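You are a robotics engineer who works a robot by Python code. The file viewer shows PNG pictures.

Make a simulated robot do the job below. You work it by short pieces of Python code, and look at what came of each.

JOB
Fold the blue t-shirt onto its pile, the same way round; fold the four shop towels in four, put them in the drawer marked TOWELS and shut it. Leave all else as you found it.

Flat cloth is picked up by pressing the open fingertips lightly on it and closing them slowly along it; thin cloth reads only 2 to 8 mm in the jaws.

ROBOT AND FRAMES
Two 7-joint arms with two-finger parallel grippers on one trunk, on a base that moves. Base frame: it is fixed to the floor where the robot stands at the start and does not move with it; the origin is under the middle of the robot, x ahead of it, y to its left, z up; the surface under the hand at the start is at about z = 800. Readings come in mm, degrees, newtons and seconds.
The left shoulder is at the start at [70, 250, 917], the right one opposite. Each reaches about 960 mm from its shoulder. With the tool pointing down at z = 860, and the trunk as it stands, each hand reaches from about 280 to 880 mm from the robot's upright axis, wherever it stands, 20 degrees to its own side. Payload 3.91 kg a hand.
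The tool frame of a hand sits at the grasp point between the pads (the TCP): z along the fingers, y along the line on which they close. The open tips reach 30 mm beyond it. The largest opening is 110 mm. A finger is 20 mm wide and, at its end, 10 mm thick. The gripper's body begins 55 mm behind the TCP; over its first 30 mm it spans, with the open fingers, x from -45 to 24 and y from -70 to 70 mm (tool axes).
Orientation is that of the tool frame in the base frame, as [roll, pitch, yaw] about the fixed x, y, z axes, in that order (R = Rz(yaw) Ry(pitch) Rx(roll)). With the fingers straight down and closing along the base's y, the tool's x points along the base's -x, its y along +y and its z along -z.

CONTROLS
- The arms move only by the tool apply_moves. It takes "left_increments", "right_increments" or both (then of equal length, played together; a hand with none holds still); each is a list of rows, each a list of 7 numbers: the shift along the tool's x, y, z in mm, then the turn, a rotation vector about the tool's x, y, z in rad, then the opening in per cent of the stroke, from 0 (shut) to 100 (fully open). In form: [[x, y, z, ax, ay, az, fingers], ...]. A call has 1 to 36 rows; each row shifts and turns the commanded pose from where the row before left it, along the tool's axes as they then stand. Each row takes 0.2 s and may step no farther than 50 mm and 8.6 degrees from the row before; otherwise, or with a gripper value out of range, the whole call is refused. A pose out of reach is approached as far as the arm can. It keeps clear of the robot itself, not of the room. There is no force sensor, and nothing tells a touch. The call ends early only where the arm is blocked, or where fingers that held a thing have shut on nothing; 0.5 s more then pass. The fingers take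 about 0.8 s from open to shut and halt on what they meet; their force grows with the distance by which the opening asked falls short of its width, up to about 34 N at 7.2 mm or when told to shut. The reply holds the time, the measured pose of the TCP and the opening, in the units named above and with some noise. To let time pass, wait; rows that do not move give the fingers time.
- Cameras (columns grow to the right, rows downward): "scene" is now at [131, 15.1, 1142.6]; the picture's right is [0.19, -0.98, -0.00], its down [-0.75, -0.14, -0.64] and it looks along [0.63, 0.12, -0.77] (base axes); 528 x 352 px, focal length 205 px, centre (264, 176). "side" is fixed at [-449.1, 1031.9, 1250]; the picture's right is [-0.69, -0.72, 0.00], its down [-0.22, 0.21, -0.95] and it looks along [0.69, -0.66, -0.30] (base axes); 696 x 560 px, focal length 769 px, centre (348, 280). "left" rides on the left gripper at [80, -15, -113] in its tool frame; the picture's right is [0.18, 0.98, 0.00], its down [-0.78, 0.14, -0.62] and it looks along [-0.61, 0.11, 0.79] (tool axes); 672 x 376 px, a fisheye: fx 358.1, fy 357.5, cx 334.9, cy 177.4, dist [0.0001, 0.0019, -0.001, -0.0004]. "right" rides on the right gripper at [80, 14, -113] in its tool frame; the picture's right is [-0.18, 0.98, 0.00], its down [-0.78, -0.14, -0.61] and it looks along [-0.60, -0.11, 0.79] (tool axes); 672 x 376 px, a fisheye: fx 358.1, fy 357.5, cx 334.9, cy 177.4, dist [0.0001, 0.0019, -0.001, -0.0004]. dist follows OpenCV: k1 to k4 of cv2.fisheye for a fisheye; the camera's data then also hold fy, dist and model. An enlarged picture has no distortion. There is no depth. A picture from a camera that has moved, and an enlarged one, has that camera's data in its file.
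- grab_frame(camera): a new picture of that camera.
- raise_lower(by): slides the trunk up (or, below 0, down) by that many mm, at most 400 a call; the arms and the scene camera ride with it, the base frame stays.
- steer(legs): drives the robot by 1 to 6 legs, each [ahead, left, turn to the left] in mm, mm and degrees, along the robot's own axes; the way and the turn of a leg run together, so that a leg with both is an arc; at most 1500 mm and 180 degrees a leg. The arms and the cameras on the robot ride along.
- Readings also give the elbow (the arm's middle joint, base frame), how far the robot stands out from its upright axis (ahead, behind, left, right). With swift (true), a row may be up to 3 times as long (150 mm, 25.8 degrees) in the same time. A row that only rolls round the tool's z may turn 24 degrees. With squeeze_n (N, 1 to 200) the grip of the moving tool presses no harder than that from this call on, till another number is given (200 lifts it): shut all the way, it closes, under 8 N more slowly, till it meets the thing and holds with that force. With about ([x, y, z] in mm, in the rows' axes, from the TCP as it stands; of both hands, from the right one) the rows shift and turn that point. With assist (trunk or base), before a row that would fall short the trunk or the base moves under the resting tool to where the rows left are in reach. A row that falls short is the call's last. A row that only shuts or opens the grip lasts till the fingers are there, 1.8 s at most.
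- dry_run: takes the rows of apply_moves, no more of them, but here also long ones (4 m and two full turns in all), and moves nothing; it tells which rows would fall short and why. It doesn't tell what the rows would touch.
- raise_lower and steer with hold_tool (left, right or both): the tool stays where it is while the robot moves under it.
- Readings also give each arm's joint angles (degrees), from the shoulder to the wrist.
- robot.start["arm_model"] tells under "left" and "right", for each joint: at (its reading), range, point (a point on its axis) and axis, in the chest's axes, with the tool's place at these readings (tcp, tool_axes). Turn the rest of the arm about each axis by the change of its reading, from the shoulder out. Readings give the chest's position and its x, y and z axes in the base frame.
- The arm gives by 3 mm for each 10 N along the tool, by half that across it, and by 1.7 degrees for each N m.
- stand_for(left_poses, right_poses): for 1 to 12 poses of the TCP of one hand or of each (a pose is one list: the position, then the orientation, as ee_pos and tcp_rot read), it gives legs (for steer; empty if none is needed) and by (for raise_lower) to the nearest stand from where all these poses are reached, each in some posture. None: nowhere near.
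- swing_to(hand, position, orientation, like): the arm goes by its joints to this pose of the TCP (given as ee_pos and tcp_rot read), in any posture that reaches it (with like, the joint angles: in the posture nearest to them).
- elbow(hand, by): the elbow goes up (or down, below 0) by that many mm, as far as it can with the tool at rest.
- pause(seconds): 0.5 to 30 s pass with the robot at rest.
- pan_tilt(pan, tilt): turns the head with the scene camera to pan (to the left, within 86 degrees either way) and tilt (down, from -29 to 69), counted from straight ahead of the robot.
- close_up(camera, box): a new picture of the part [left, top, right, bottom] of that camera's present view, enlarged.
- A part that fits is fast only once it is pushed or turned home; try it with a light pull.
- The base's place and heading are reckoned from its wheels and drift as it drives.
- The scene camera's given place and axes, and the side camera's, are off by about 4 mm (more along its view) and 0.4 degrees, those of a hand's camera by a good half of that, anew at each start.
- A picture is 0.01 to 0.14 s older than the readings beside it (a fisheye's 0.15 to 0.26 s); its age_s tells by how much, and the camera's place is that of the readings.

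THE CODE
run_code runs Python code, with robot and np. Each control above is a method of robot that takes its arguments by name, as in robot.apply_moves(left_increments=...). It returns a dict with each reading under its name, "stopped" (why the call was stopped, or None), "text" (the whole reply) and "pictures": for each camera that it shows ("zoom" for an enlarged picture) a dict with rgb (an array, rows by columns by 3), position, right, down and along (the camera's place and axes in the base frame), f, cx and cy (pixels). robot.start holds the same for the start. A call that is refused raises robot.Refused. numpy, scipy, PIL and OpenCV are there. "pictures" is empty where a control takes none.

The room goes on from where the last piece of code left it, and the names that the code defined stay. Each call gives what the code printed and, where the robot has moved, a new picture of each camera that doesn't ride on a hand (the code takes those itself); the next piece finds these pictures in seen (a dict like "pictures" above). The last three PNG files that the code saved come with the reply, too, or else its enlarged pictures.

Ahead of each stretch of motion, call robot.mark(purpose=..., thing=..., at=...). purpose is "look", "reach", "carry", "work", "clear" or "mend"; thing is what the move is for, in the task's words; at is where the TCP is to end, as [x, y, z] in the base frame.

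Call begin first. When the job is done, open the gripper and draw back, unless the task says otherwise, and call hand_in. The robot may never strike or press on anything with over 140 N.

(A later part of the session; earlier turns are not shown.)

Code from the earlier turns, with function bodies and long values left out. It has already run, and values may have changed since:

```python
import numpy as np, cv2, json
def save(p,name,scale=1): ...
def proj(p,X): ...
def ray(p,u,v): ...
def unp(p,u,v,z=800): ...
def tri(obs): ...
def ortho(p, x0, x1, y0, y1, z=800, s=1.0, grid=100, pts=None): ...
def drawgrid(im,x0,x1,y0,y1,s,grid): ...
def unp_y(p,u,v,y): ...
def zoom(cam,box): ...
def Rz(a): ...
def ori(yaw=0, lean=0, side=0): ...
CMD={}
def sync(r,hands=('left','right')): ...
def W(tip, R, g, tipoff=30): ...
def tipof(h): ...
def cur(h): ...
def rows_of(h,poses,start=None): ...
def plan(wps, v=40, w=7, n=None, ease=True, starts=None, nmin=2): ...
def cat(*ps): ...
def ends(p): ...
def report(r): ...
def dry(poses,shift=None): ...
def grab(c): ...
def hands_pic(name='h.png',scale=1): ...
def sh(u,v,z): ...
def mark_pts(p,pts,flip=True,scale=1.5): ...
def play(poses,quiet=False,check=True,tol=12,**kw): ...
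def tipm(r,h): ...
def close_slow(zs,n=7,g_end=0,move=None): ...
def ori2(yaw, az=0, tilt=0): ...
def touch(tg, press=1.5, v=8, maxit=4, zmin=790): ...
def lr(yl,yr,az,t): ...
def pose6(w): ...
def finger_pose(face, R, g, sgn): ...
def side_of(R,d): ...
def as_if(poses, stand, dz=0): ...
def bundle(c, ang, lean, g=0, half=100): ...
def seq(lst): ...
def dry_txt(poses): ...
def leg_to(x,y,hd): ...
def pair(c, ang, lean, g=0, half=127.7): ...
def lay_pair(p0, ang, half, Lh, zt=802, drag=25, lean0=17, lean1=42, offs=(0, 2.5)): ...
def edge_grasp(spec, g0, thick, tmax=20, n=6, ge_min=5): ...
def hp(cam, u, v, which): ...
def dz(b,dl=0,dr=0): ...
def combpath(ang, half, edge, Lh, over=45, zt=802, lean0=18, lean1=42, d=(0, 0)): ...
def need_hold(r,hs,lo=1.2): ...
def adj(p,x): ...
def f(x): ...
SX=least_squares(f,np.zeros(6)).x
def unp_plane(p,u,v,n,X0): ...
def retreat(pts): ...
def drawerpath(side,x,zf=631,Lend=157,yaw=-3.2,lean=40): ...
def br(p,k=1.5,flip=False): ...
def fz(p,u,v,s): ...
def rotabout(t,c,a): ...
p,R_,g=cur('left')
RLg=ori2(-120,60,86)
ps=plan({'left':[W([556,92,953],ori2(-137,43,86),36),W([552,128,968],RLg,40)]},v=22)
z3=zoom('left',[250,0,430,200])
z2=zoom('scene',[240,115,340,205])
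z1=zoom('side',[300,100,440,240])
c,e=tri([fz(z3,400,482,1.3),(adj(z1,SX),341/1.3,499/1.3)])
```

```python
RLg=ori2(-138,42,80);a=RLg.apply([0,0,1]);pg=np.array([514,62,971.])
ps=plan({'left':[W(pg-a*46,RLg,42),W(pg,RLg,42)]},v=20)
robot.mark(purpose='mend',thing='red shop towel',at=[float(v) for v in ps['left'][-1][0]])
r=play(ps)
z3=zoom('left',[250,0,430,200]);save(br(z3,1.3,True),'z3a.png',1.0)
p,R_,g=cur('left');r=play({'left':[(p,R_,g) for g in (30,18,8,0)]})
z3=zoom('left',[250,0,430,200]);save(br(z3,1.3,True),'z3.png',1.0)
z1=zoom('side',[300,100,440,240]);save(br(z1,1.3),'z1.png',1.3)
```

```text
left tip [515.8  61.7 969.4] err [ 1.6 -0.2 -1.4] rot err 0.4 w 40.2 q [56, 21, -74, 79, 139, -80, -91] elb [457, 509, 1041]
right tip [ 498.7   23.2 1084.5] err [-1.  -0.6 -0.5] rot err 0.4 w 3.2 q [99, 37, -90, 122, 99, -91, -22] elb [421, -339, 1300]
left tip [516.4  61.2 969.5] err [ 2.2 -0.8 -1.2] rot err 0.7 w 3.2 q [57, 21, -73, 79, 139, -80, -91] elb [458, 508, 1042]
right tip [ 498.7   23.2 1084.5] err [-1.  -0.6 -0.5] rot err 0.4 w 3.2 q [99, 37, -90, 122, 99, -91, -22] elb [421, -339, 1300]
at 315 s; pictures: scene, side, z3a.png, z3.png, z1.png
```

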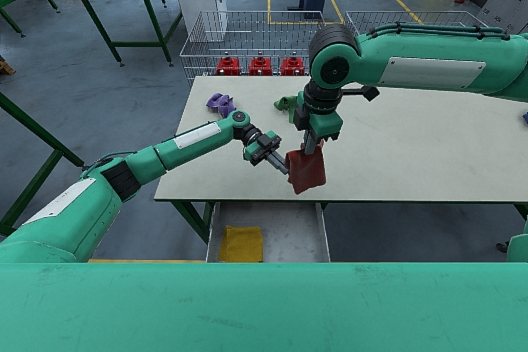

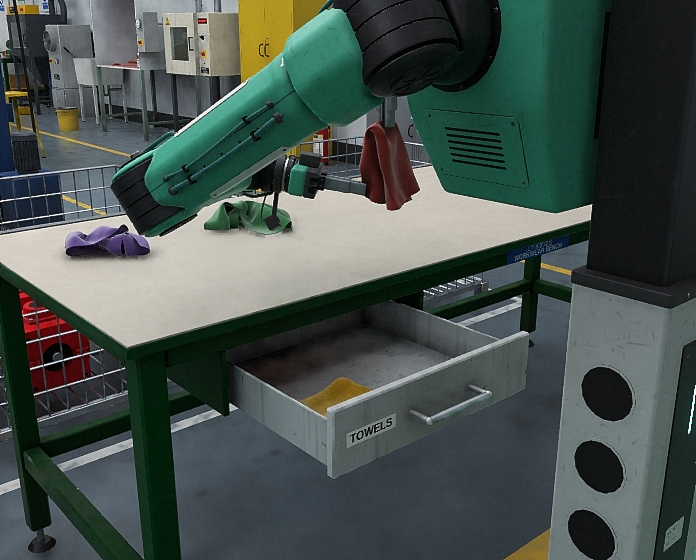

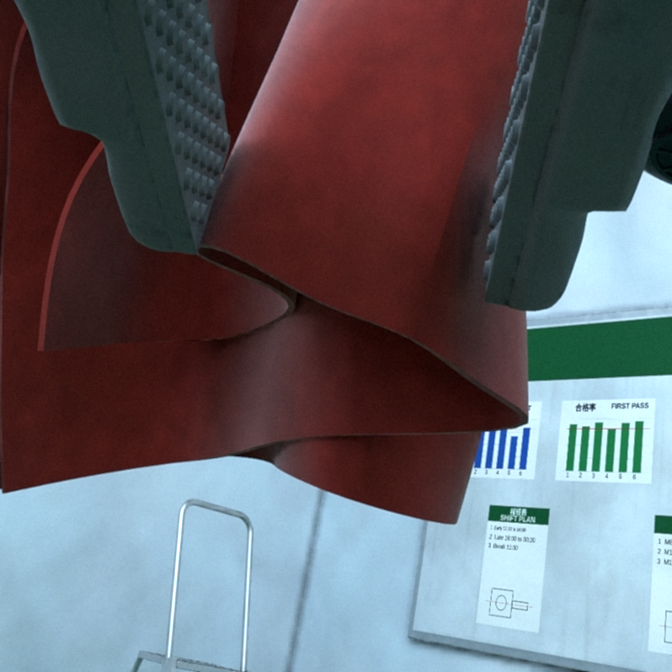

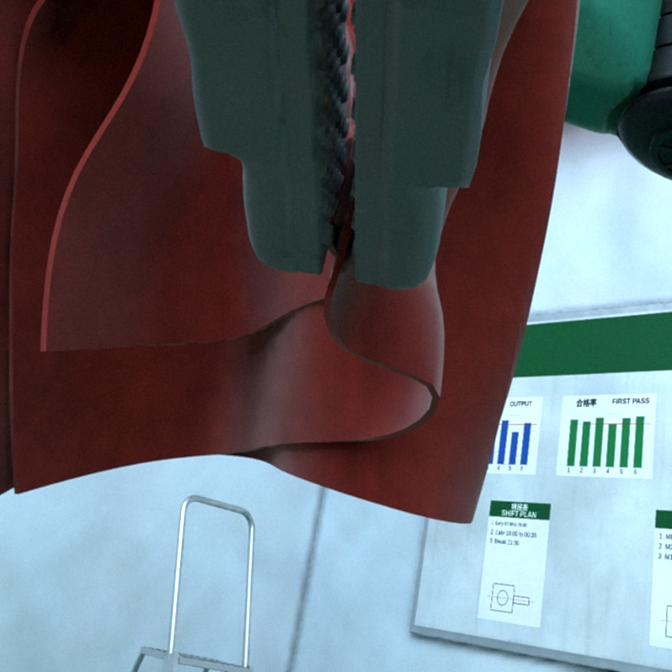

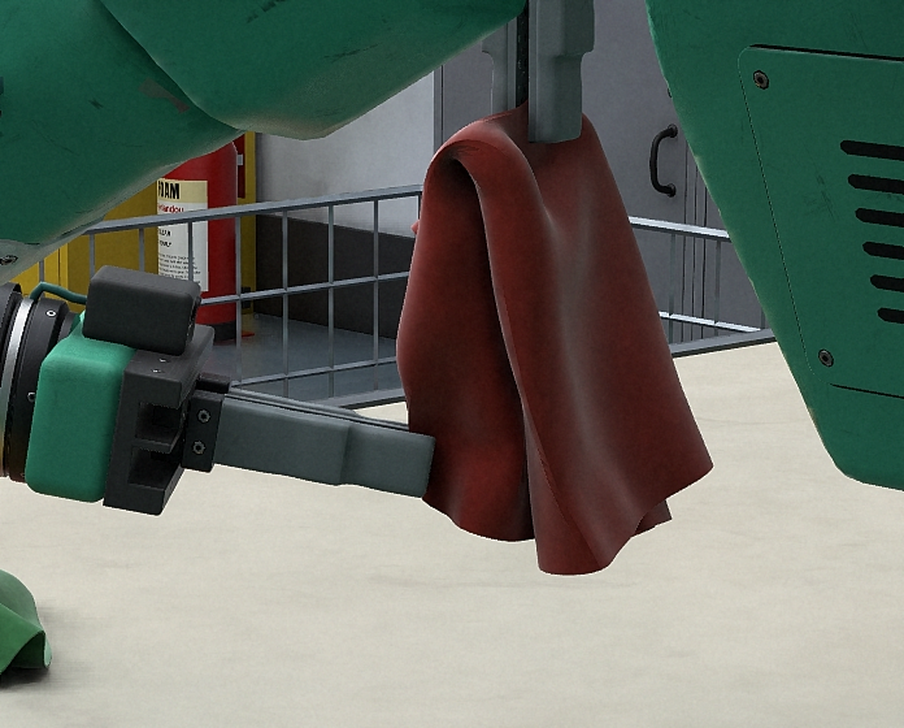

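```python
def RL(tr,yr,dl,Rl): return W(tr,ori2(yr),0),W(np.array(tr,float)+dl,Rl,0)
wp=[RL([545,10,1045],135,[42,92,-70],ori2(-118,62,66)),RL([600,-5,995],163,[-8,120,-22],ori2(-100,80,48)),RL([635,0,950],177,[-38,120,0],ori2(-93,87,42)),
    RL([640,60,880],177,[-38,120,10],ori2(-93,87,40)),RL([645,135,832],177,[-38,118,28],ori2(-93,87,38)),RL([648,175,818],177,[-38,116,36],ori2(-93,87,36))]
ps=plan({'right':[w[0] for w in wp],'left':[w[1] for w in wp]},v=24,w=7)
print(len(ps['left']),dry_txt(ps))
robot.mark(purpose='mend',thing='red shop towel',at=[648,175,848])
r=play(ps)
z2=zoom('scene',[200,125,340,215]);save(br(z2,1.2),'z2.png',1.8)
z1=zoom('side',[170,190,420,330]);save(br(z1,1.2),'z1.png',1.5)
```

```text
22 every row is in reach
left tip [610.9 289.6 852. ] err [ 0.7 -1.4 -2. ] rot err 0.5 w 3.2 q [68, 52, -92, 100, 102, -47, -54] elb [388, 690, 1147]
right tip [646.5 179.8 821.4] err [-1.5  4.4  3.4] rot err 0.8 w 3.8 q [75, 7, -100, 75, 79, -74, -109] elb [488, -147, 1141]
at 320 s; pictures: scene, side, z2.png, z1.png
```

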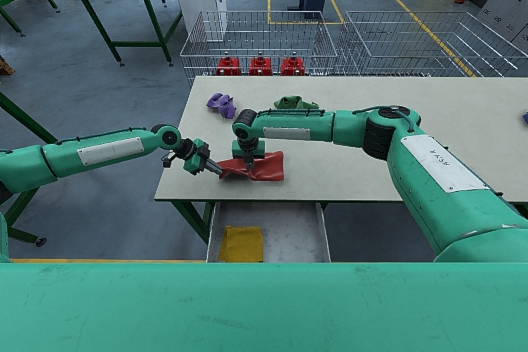

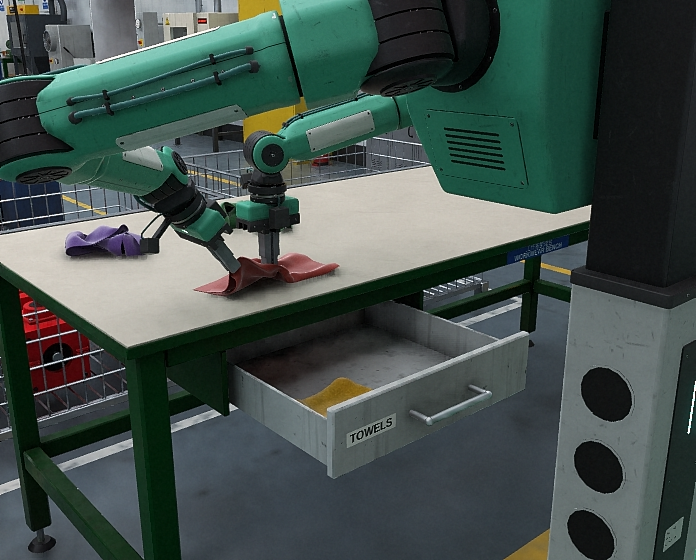

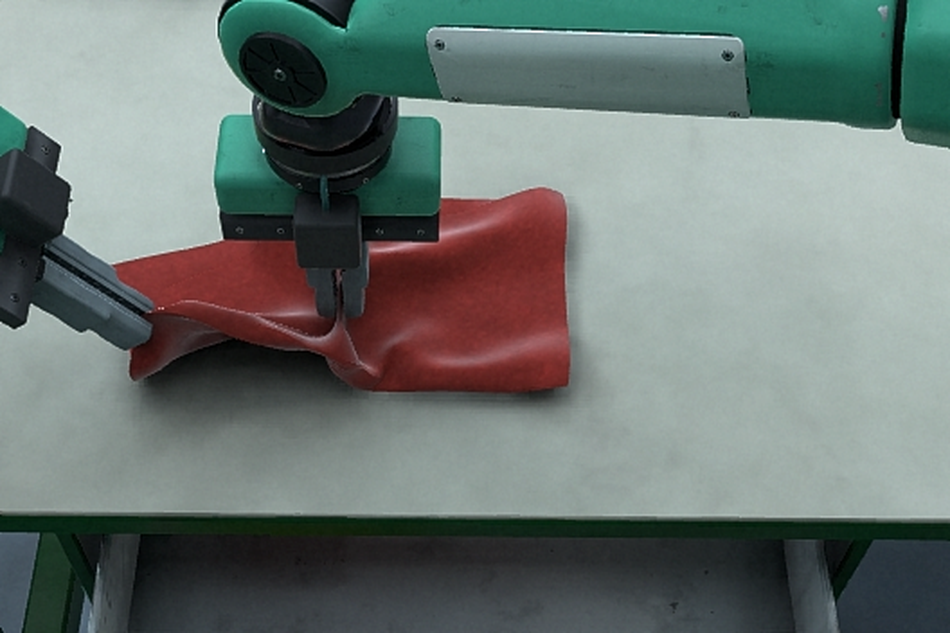

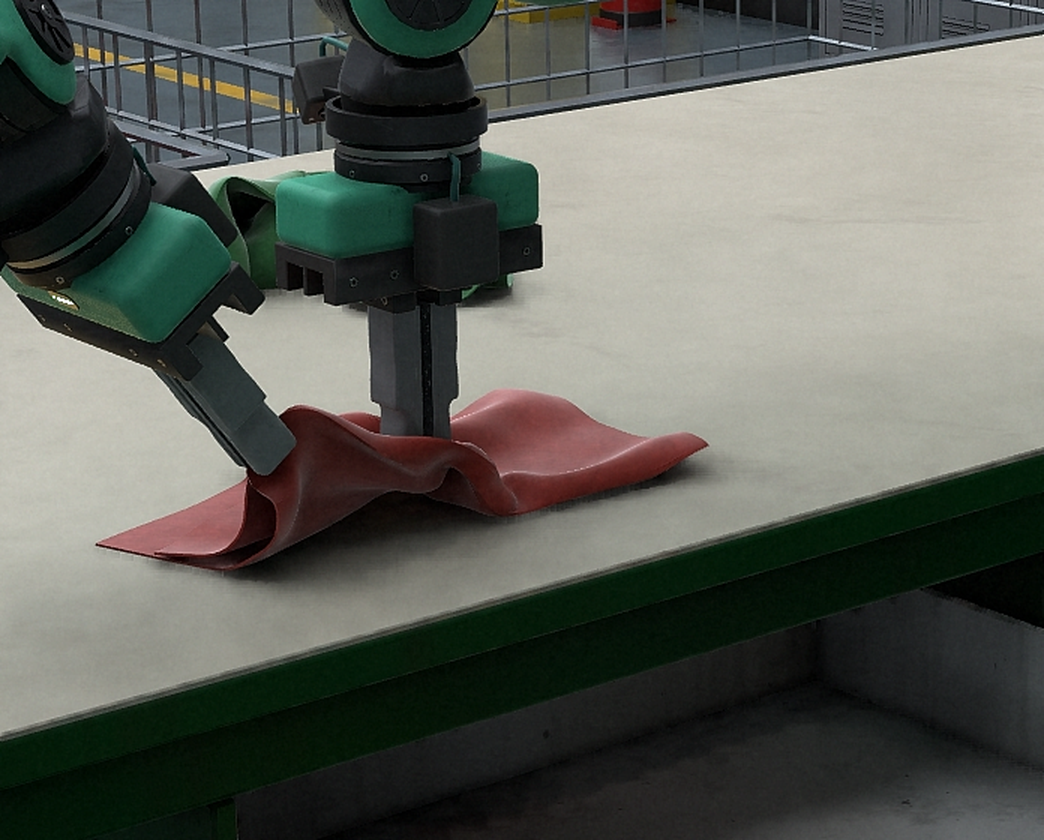

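```python
p,R_,g=cur('right');pl,Rl,_=cur('left')
p0={'right':[(p,R_,12),(p,R_,20),(p+[0,0,8],R_,22)],'left':[(pl,Rl,0)]*3}
p1=plan({'right':[W([645,168,865],ori2(165),26),W([622,110,880],ori2(120),34),W([600,75,868],ori2(87),40)],
         'left':[W([608,300,854],ori2(-93,87,32),0),W([604,325,850],ori2(-93,87,20),0),W([600,335,846],ori2(-93,87,12),0)]},v=25,w=8,starts=ends(p0))
robot.mark(purpose='mend',thing='red shop towel',at=[600,75,898])
r=play(cat(p0,p1))
z2=zoom('scene',[190,125,330,215]);save(br(z2,1.2),'z2.png',1.8)
z1=zoom('side',[170,190,420,330]);save(br(z1,1.2),'z1.png',1.5)
R=grab('right');save(br(R,1.3,True),'h.png',1.5)
```

```text
left tip [601.2 335.8 845.6] err [ 1.1  0.8 -0.4] rot err 0.3 w 3.2 q [77, 50, -102, 105, 83, -62, -34] elb [412, 679, 1183]
right tip [600.   75.  868.4] err [-0.1 -0.1  0.4] rot err 0.5 w 39.7 q [76, 24, -95, 97, 75, -81, -16] elb [457, -265, 1153]
at 330 s; pictures: scene, side, z2.png, z1.png, h.png
```

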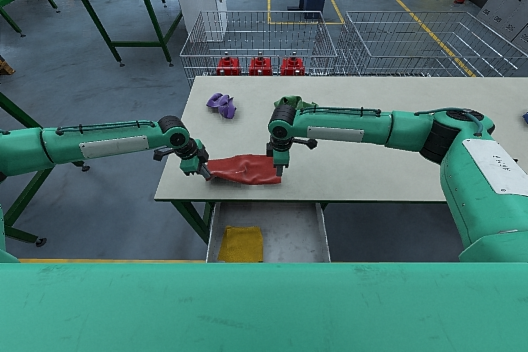

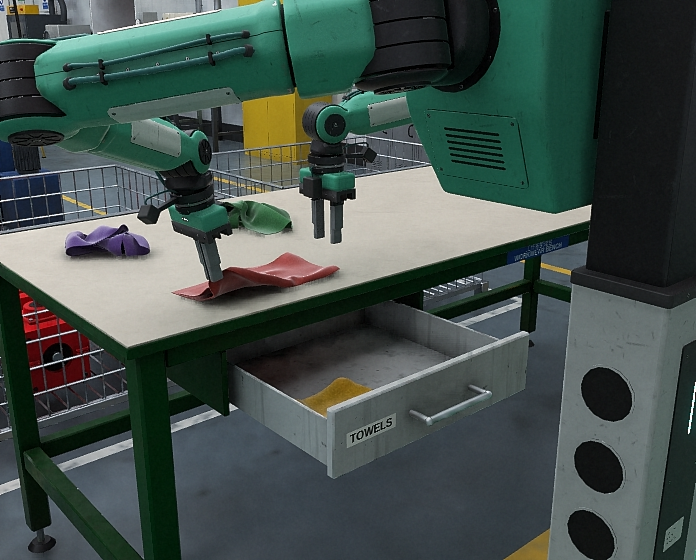

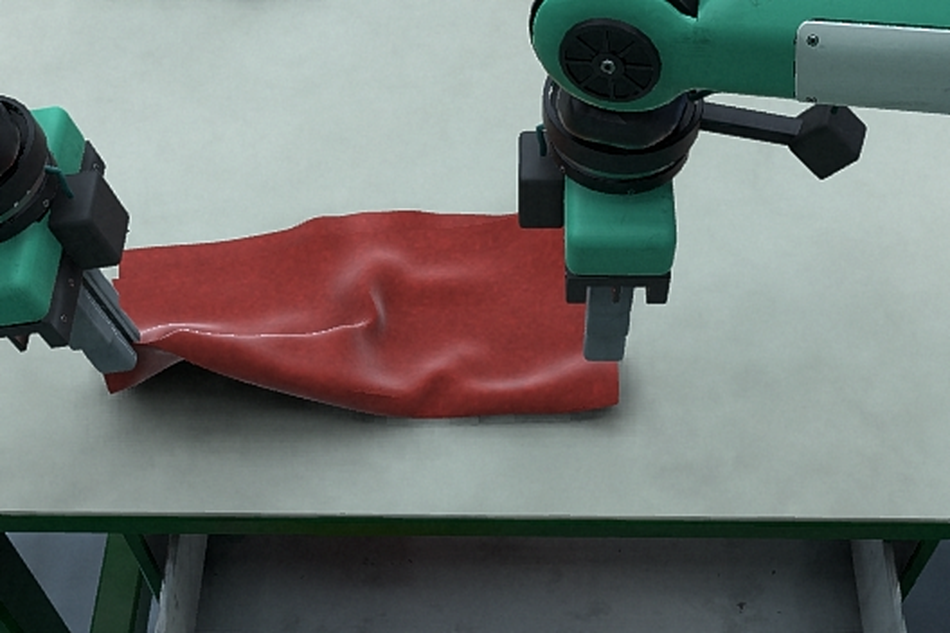

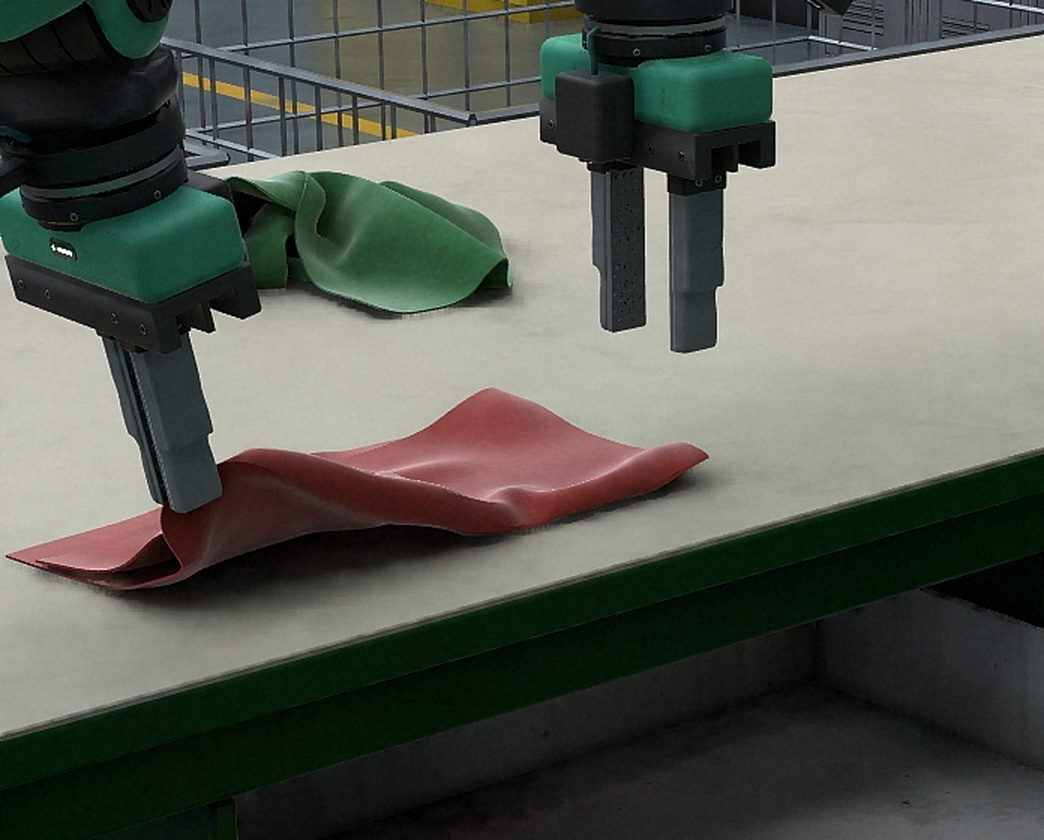

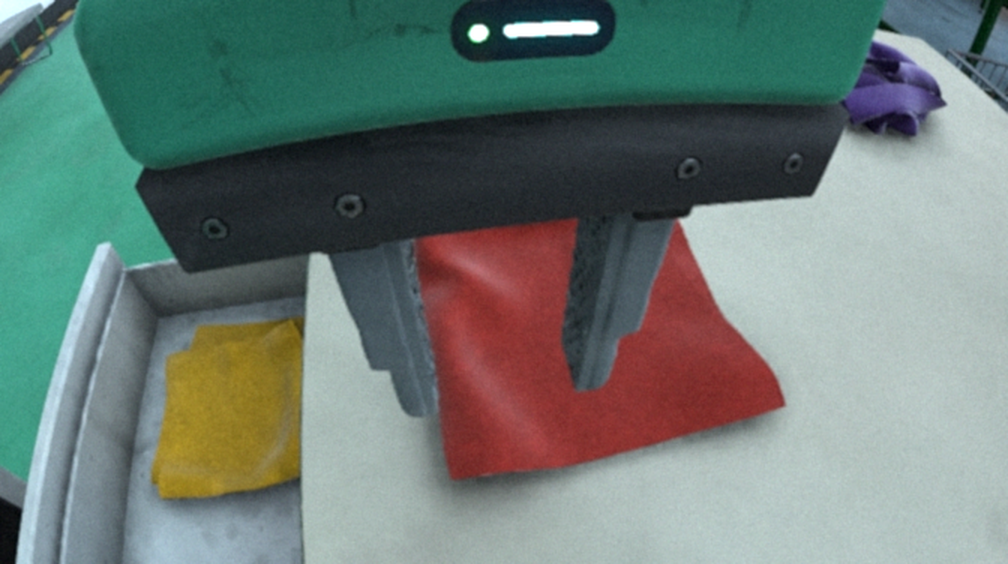

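```python
print(tri([fz(R,452,479,1.5),(z2,619/1.8,404/1.8)]),tri([fz(R,452,479,1.5),(adj(z1,SX),708/1.5,458/1.5)]))
print(tri([fz(R,786,406,1.5),(adj(z1,SX),495/1.5,388/1.5)]))
print(unp(*fz(R,440,400,1.5),812),unp(*fz(R,560,468,1.5),805))
z3=zoom('right',[180,10,420,170]);save(br(z3,1.3,True),'z3.png',1.3)
L=grab('left');save(br(L,1.3,True),'h.png',1.5)
```

```text
(array([575.56826991,  64.56602105, 814.8607783 ]), [2.123178749692006, 2.1231787496921406]) (array([575.11357045,  65.35928397, 812.87097102]), [2.3364498579835784, 2.336449857983539])
(array([727.24971123,  60.32331442, 812.24686029]), [1.250333851715758, 1.2503338517159535])
[578.45679687 102.84172432 812.        ] [619.95262549  64.37006262 805.        ]
at 330 s; pictures: z3.png, h.png
```

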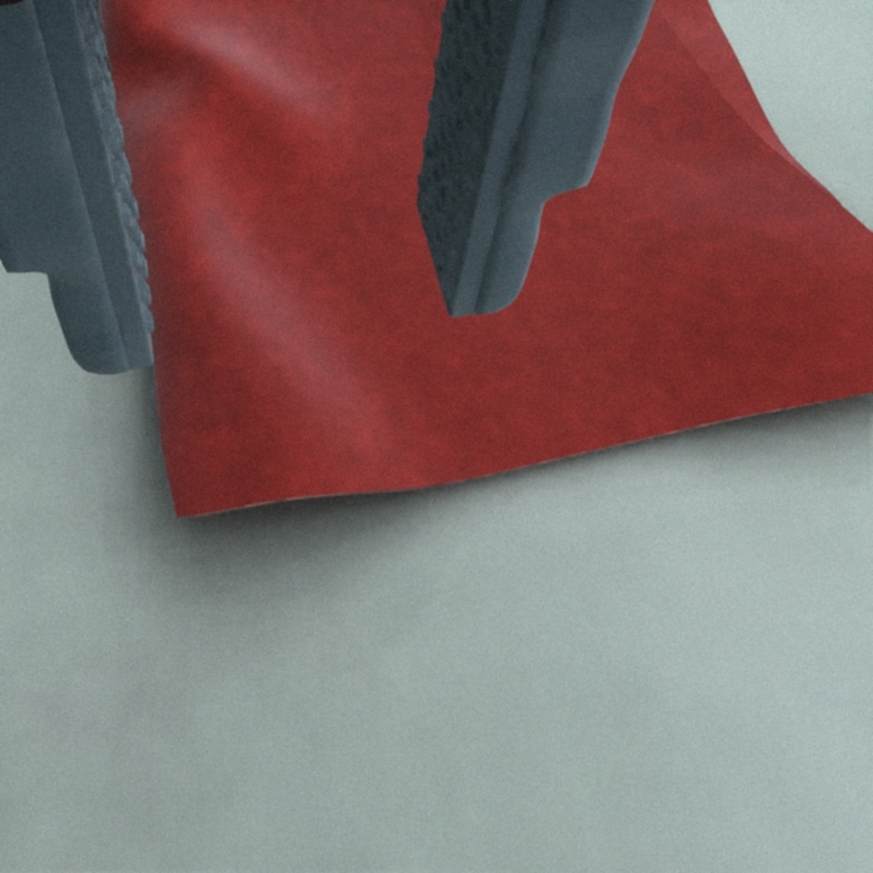

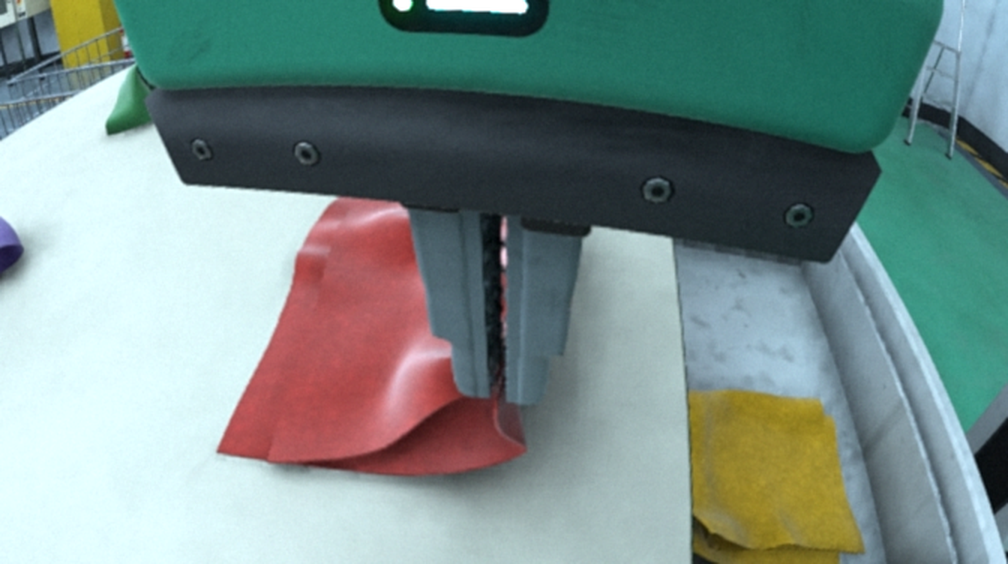

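```python
z4=zoom('left',[300,30,550,190]);save(br(z4,1.2,True),'z4.png',1.5)
z1=zoom('side',[165,255,255,315]);save(br(z1,1.3),'z1.png',1.5)
print(unp(*fz(L,218,451,1.5),803),unp(*fz(L,272,462,1.5),806))
```

```text
[709.03760442 358.56764009 803.        ] [683.07635451 359.05238724 806.        ]
at 330 s; pictures: z4.png, z1.png
```

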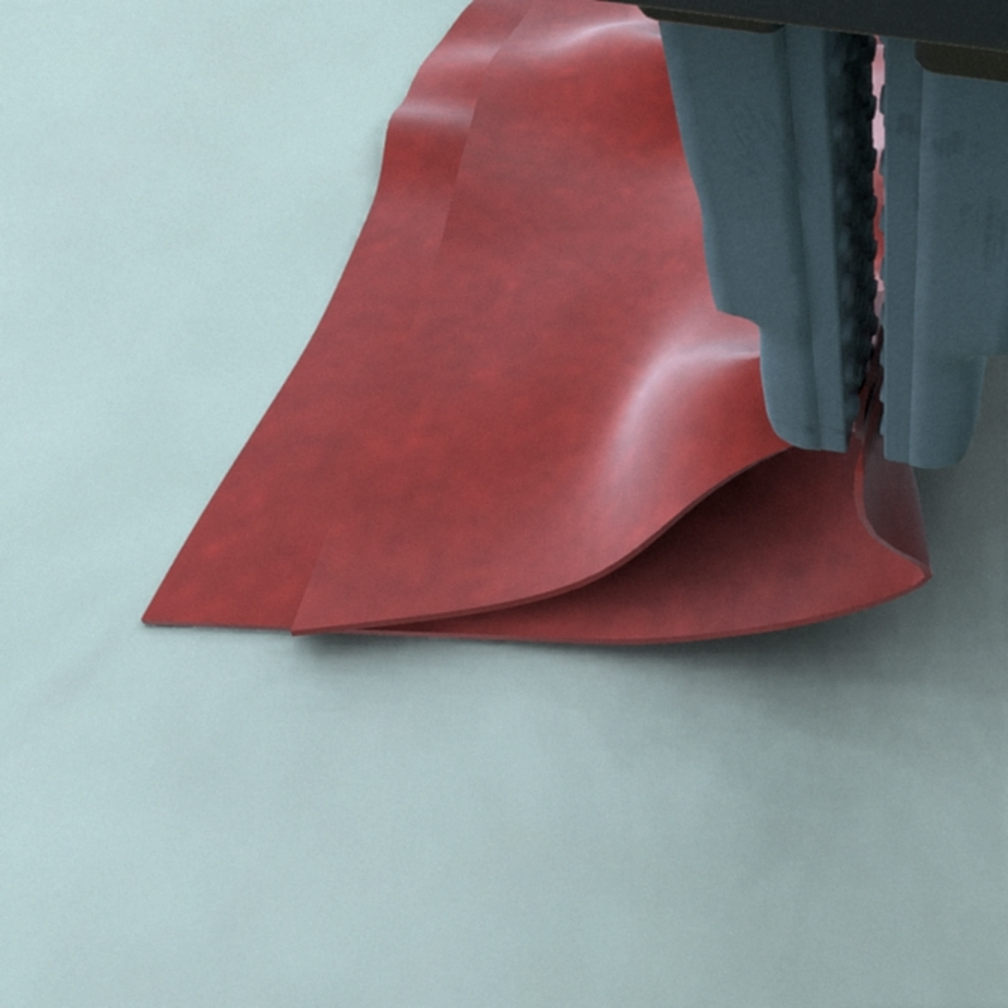

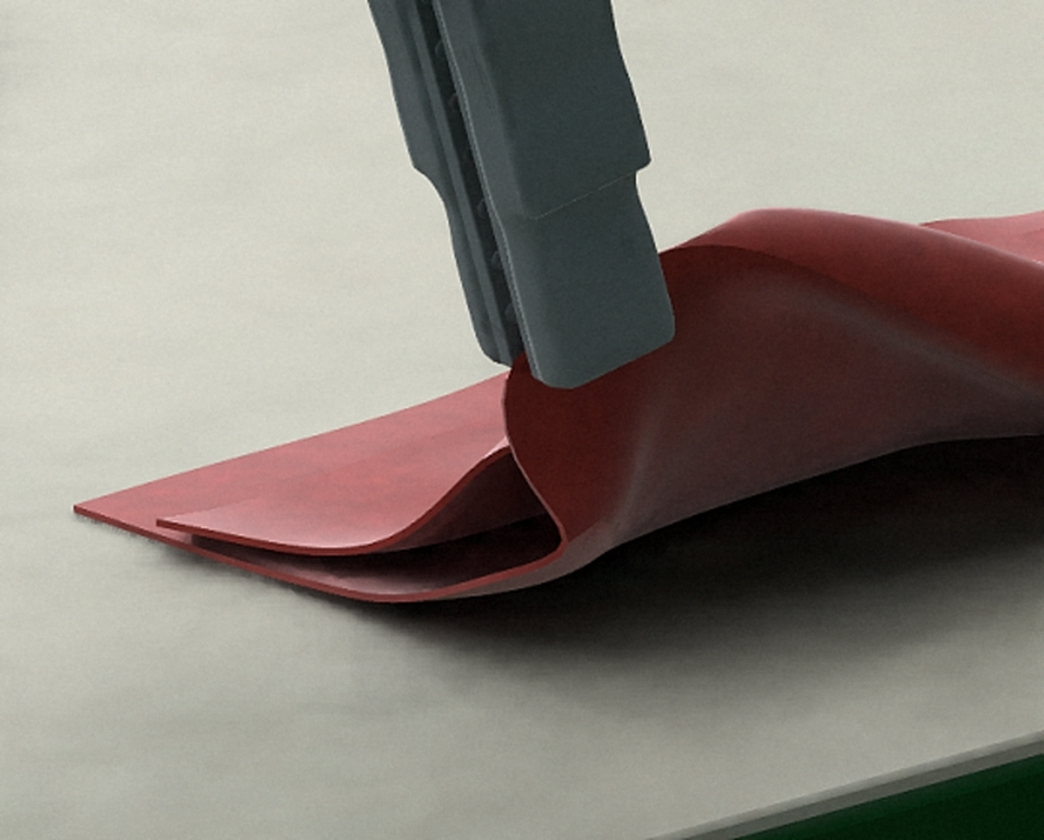

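```python
A=adj(z1,SX)
def T2(a,b): return tri([fz(z4,*a,1.5),(A,b[0]/1.5,b[1]/1.5)])
BL=T2((143,623),(75,508));TL=T2((293,632),(157,521));K=T2((930,575),(566,543));M=T2((857,480),(504,420));print(BL,TL,K,M,sep='\n')
def match(uv,poly):
    # closest approach of the hand-camera ray to a polyline in the side picture
    P=np.array(poly,float);best=None
    for i in range(len(P)-1):
        for t in np.linspace(0,1,20):
            q=P[i]*(1-t)+P[i+1]*t;X,e=T2(uv,q)
            if best is None or e[0]<best[1]: best=(X,e[0])
    return best[0]
bot=[BL[0]]+[match(u,[(75,508),(200,550),(300,585),(380,600),(450,593),(520,570),(566,543)]) for u in [(400,635),(620,641),(800,622)]]+[K[0],M[0]]
print(np.round(bot));print(np.cumsum(np.linalg.norm(np.diff(bot,axis=0),axis=1)))
print(tipof('left'))
```

```text
(array([708.78021475, 353.02733154, 800.66089364]), [5.5489067217720685, 5.548906721771955])
(array([684.17215085, 353.16555092, 804.28141644]), [5.280854811225086, 5.280854811224967])
(array([591.62700723, 339.88855952, 819.4249191 ]), [4.506155849378008, 4.506155849377986])
(array([603.46812136, 339.54416162, 836.20481758]), [2.771969941390075, 2.771969941390157])
[[709. 353. 801.]
 [667. 360. 810.]
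 [636. 356. 810.]
 [611. 351. 812.]
 [592. 340. 819.]
 [603. 340. 836.]]
[ 43.25660494  74.52509785 100.44765616 123.79469812 144.33479518]
[600. 335. 846.]
at 330 s; pictures: none, as the robot has not moved
```

```python
R0=ori2(-93)
p1=plan({'left':[W([575,338,828],ori2(-93,87,5),0),W([558,340,814],R0,0),W([568,340,812],R0,0),W([578,340,809],R0,0)]},v=10)
p2=plan({'left':[W([576,340,811],R0,14),W([574,340,826],R0,28),W([574,338,846],R0,40)]},v=10,starts=ends(p1))
robot.mark(purpose='mend',thing='red shop towel',at=[574,338,876])
r=play(cat(p1,p2))
L,R=hands_pic('h.png',1.5)
z1=zoom('side',[165,235,365,335]);save(br(z1,1.3),'z1.png',1.5)
z2=zoom('scene',[190,125,330,215]);save(br(z2,1.2),'z2.png',1.8)
```

```text
left tip [574.6 337.7 845.8] err [ 0.6 -0.4 -0.2] rot err 0.3 w 40.8 q [80, 46, -105, 109, 75, -72, -23] elb [432, 658, 1191]
right tip [599.8  75.1 868.3] err [-0.3  0.   0.3] rot err 0.5 w 39.7 q [76, 24, -95, 97, 75, -81, -16] elb [457, -264, 1154]
at 333 s; pictures: scene, side, h.png, z1.png, z2.png
```

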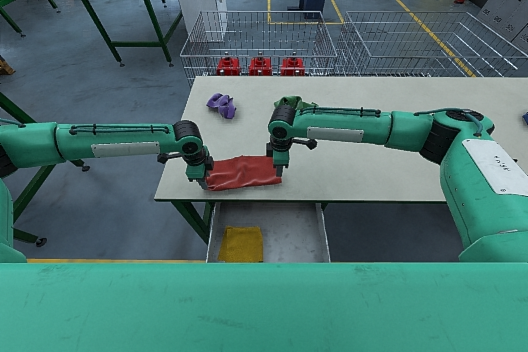

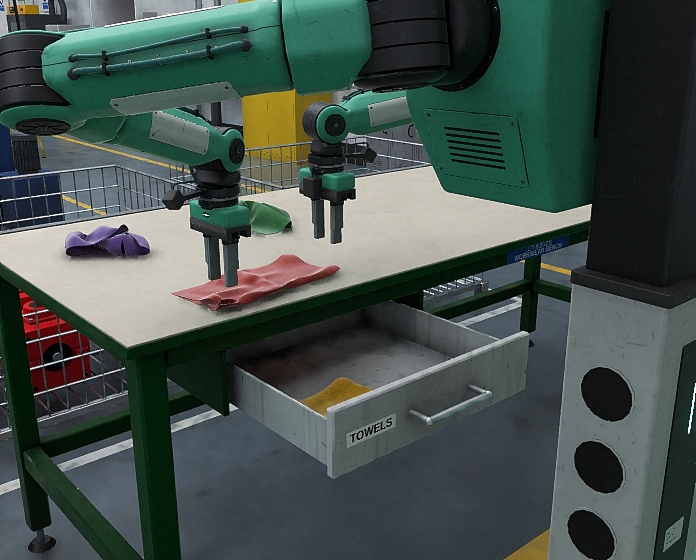

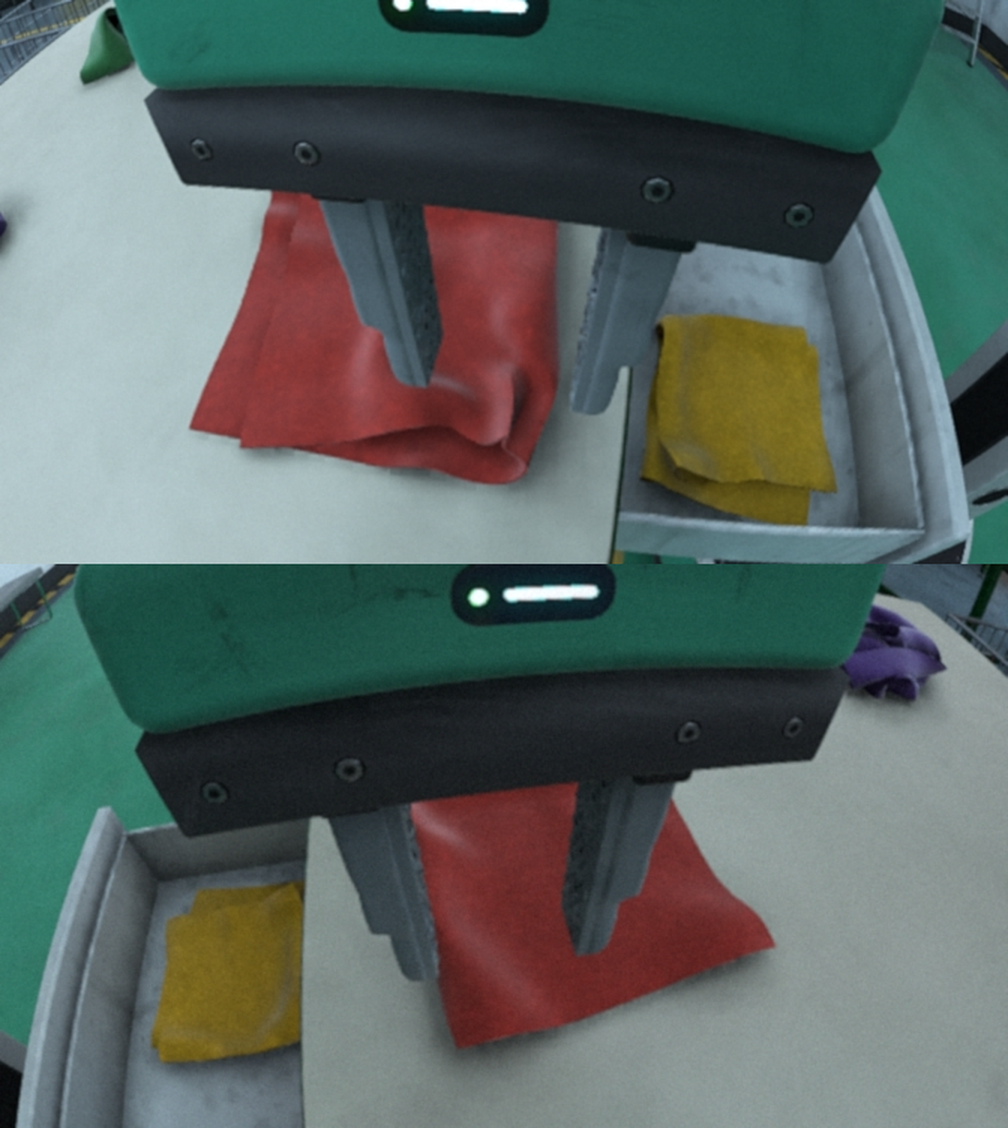

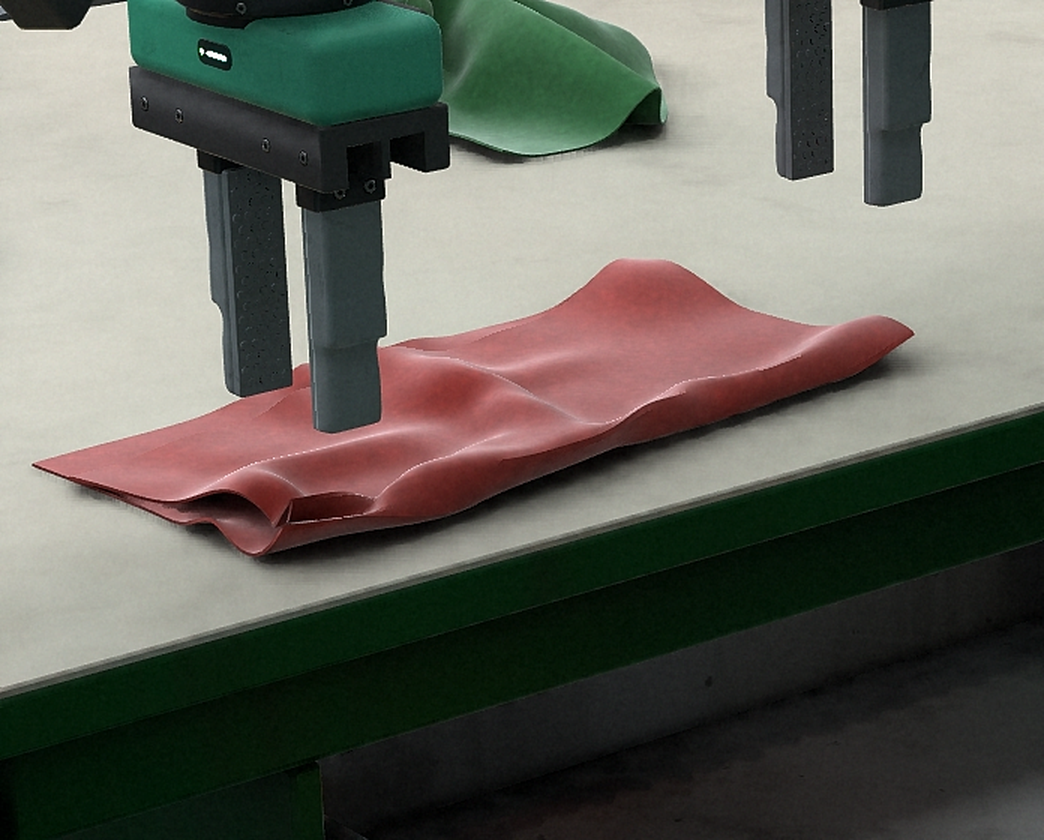

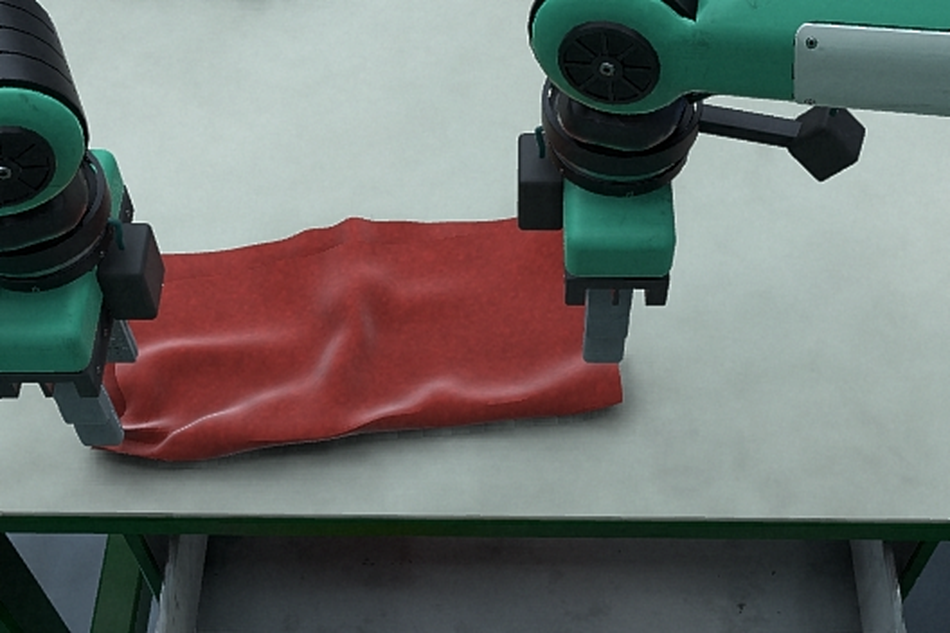

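```python
print([np.round(unp(*hp(L,u,v,'L'),z)) for u,v,z in [(556,380,810),(528,465,808),(500,445,815),(470,482,803)]])
print([np.round(unp(*hp(R,u,v,'R'),z)) for u,v,z in [(458,1046,814),(438,985,812)]])
```

```text
[array([559., 318., 810.]), array([565., 352., 808.]), array([576., 349., 815.]), array([585., 360., 803.])]
[array([579.,  65., 814.]), array([576.,  93., 812.])]
at 333 s; pictures: none, as the robot has not moved
```

```python
robot.mark(purpose='mend',thing='red shop towel',at=[586,331,833])
r=edge_grasp({'left':((588,330),803.5,-88,182),'right':((603,87),805.5,92,182)},42,2.5,tmax=10,n=7)
L,R=hands_pic('h.png',1.5)
z1=zoom('side',[165,235,365,335]);save(br(z1,1.3),'z1.png',1.5)
```

```text
left tip [568.5 329.5 800.9] err [1.2 0.2 2.2] rot err 0.6 w 40.8 q [76, 44, -108, 108, 68, -67, -14] elb [436, 648, 1168]
right tip [582.4  86.6 805.3] err [0.1 0.3 2.1] rot err 0.5 w 42.9 q [71, 23, -98, 96, 68, -76, -17] elb [452, -254, 1120]
left tip [585.8 330.3 802.1] err [0.1 0.3 1.8] rot err 0.5 w 6.5 q [76, 44, -108, 110, 58, -66, -9] elb [433, 651, 1166]
right tip [598.3  87.5 806.1] err [-2.3  0.5  1.4] rot err 0.4 w 5.1 q [72, 23, -100, 98, 60, -73, -13] elb [452, -257, 1124]
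STOPPED stopped in row 6 (left hand): the held thing left the tool; the commanded pose is now the measured one
time_s: 338.1
left_ee_pos: [580.4, 330.0, 831.6]
left_tcp_rot: [169.6, -0.1, 92.2]
left_gripper_width: 6.5
left_joint angles: [75.7, 44.4, -108.0, 110.1, 58.2, -66.0, -8.9]
left_elbow: [433.0, 650.9, 1166.2]
right_ee_pos: [593.0, 87.2, 835.6]
right_tcp_rot: [-169.9, 0.3, -88.3]
right_gripper_width: 5.1
right_joint angles: [71.6, 23.2, -100.5, 98.2, 59.8, -72.7, -12.7]
right_elbow: [452.0, -257.0, 1124.1]
left joints allow a turn about the tool's z of: [180.0, -260.0]
right joints allow a turn about the tool's z of: [240.0, -170.0]
trunk travel left (down, up): [-681.0, 259.0]
robot x, y, heading: [46.9, 154.0, -3.0]
stands out: [590.0, 290.0, 590.0, 460.0]
chest position: [52.9, 154.8, 1245.8]
chest axes: [[0.9986, -0.0525, -0.0039], [0.0525, 0.9986, -0.0006], [0.004, 0.0004, 1.0]]
head pan, tilt: [0.0, 56.1]
stopped in row 6 (left hand): the held thing left the tool; the commanded pose is now the measured one
Traceback (most recent call last):
  File "code114", line 2, in <module>
    r=edge_grasp({'left':((588,330),803.5,-88,182),'right':((603,87),805.5,92,182)},42,2.5,tmax=10,n=7)
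  File "code57", line 16, in edge_grasp
    return play(out)
  File "code10", line 16, in play
    report(r);print(r['text']);sync(r,list(poses));raise RuntimeError('stopped')
                                                   ^^^^^^^^^^^^^^^^^^^^^^^^^^^^^
RuntimeError: stopped
at 338 s; pictures: scene, side
```

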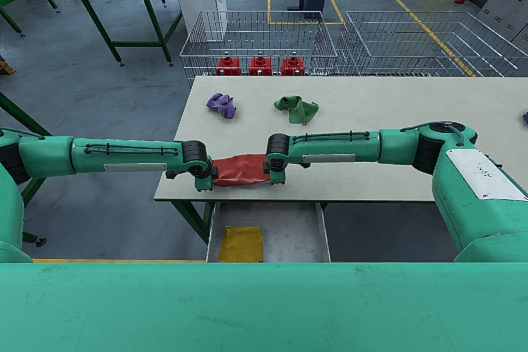

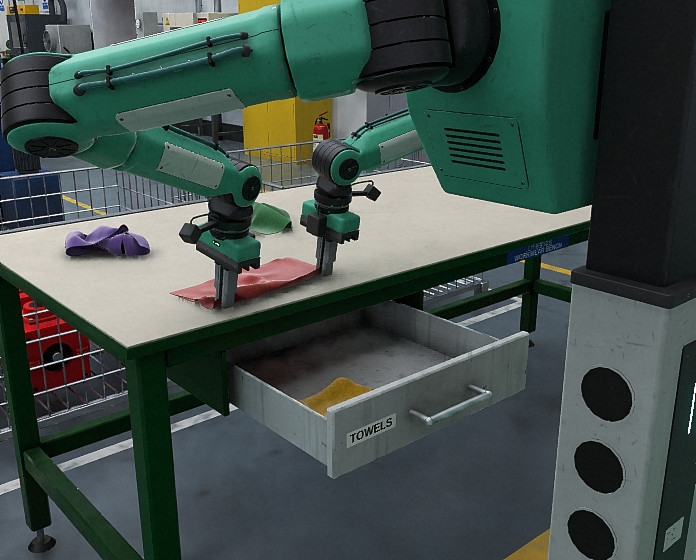

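```python
zl=zoom('left',[250,40,430,200]);zr=zoom('right',[250,40,430,200]);save(np.hstack([br(zl,1.3,True),br(zr,1.3,True)]),'h.png',1)
z1=zoom('side',[165,235,365,335]);save(br(z1,1.3),'z1.png',1.5)
print(CMD['left']['g'],CMD['right']['g'])
```

```text
0 0
at 338 s; pictures: h.png, z1.png
```

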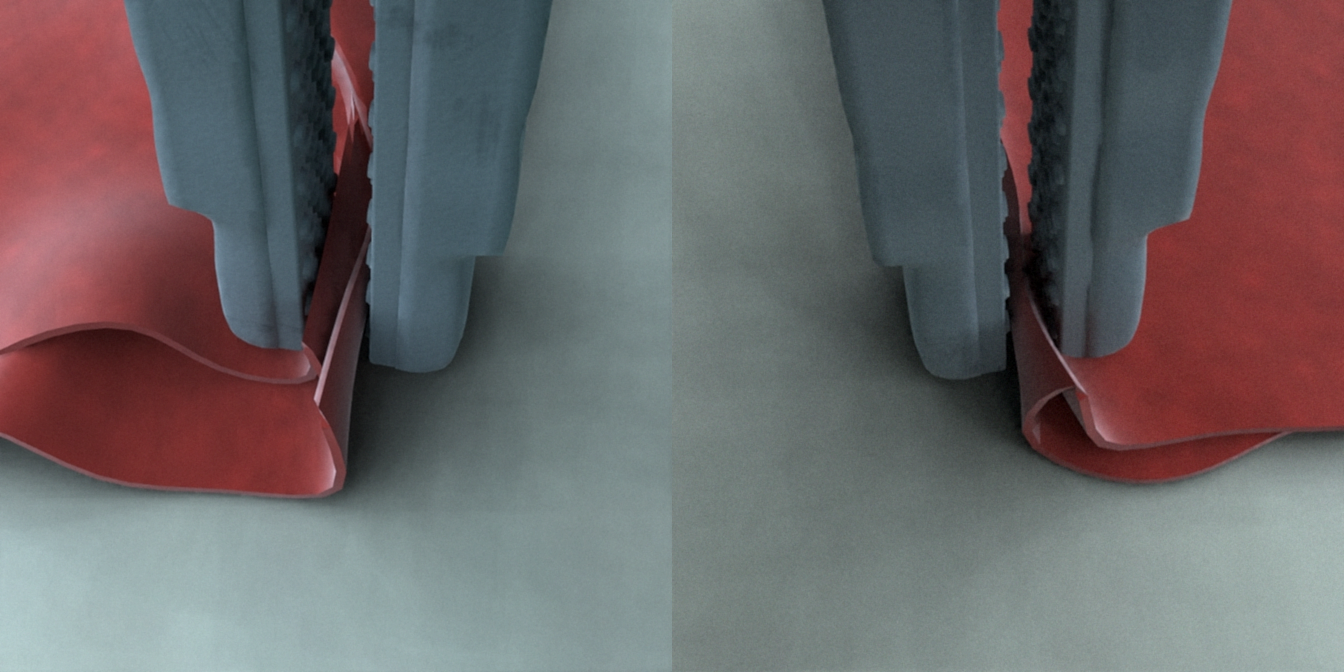

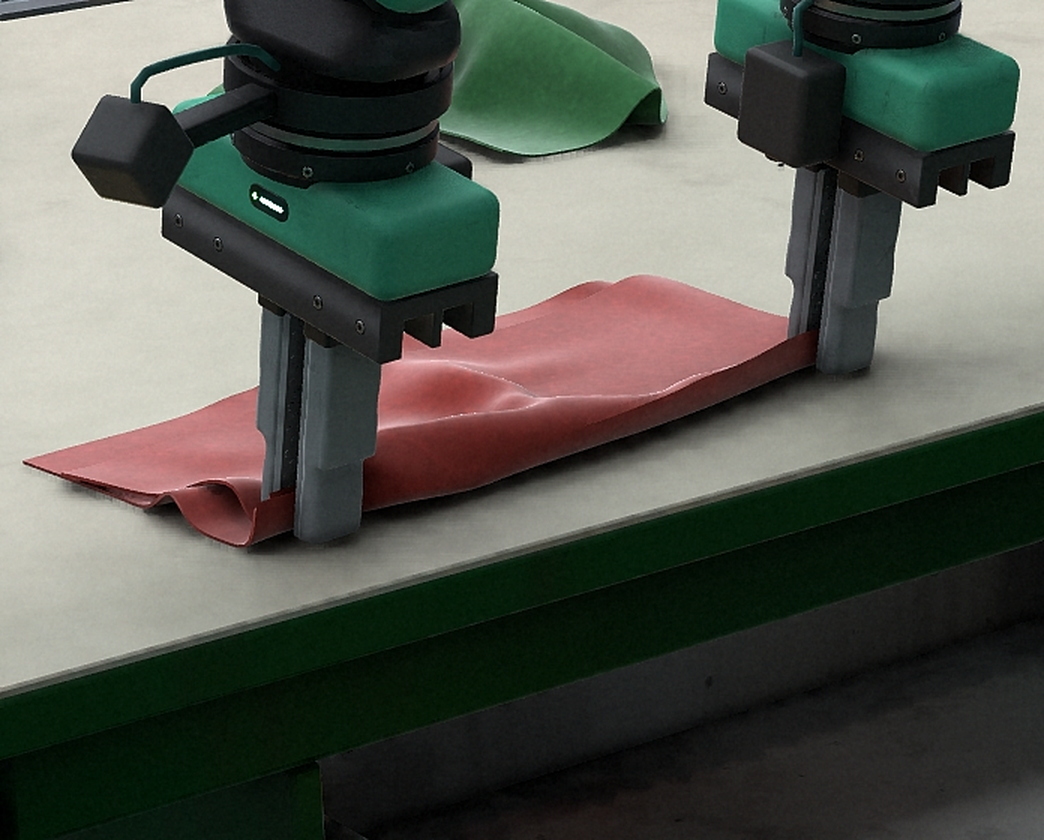

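```python
pl,Rl,_=cur('left');pr,Rr,_=cur('right')
robot.mark(purpose='mend',thing='red shop towel',at=[470,335,970])
r=play({'left':[(pl,Rl,0)],'right':[(pr,Rr,0)]});need_hold(r,['left','right'])
ps=plan(seq([dz(bundle([596,208,860],91,-5,0,123),0,2.5),dz(bundle([580,208,945],88.5,0,0,126),0,2.5),dz(bundle([500,207,958],86.8,6,0,127),0,2.5),dz(bundle([455,207,915],86.8,14,0,127),0,2.5)]),v=30)
r=play(ps)
z1=zoom('side',[220,170,460,350]);save(br(z1,1.3),'z1.png',1.5)
L,R=hands_pic('h.png',1.5)
```

```text
left tip [585.5 329.9 802.5] err [-0.3 -0.3  0.4] rot err 0.1 w 3.5 q [76, 44, -108, 110, 58, -66, -9] elb [433, 651, 1166]
right tip [598.1  87.2 805.9] err [-0.2 -0.3 -0.2] rot err 0.0 w 2.4 q [72, 23, -100, 98, 60, -73, -13] elb [452, -257, 1124]
left tip [462.8 333.3 914.9] err [ 0.8 -0.4 -0.1] rot err 0.2 w 3.5 q [84, 50, -103, 123, 91, -81, -18] elb [417, 679, 1215]
right tip [449.   80.6 917. ] err [ 1.   0.2 -0.5] rot err 0.3 w 2.4 q [75, 28, -92, 116, 88, -88, -3] elb [445, -290, 1154]
at 342 s; pictures: scene, side, z1.png, h.png
```

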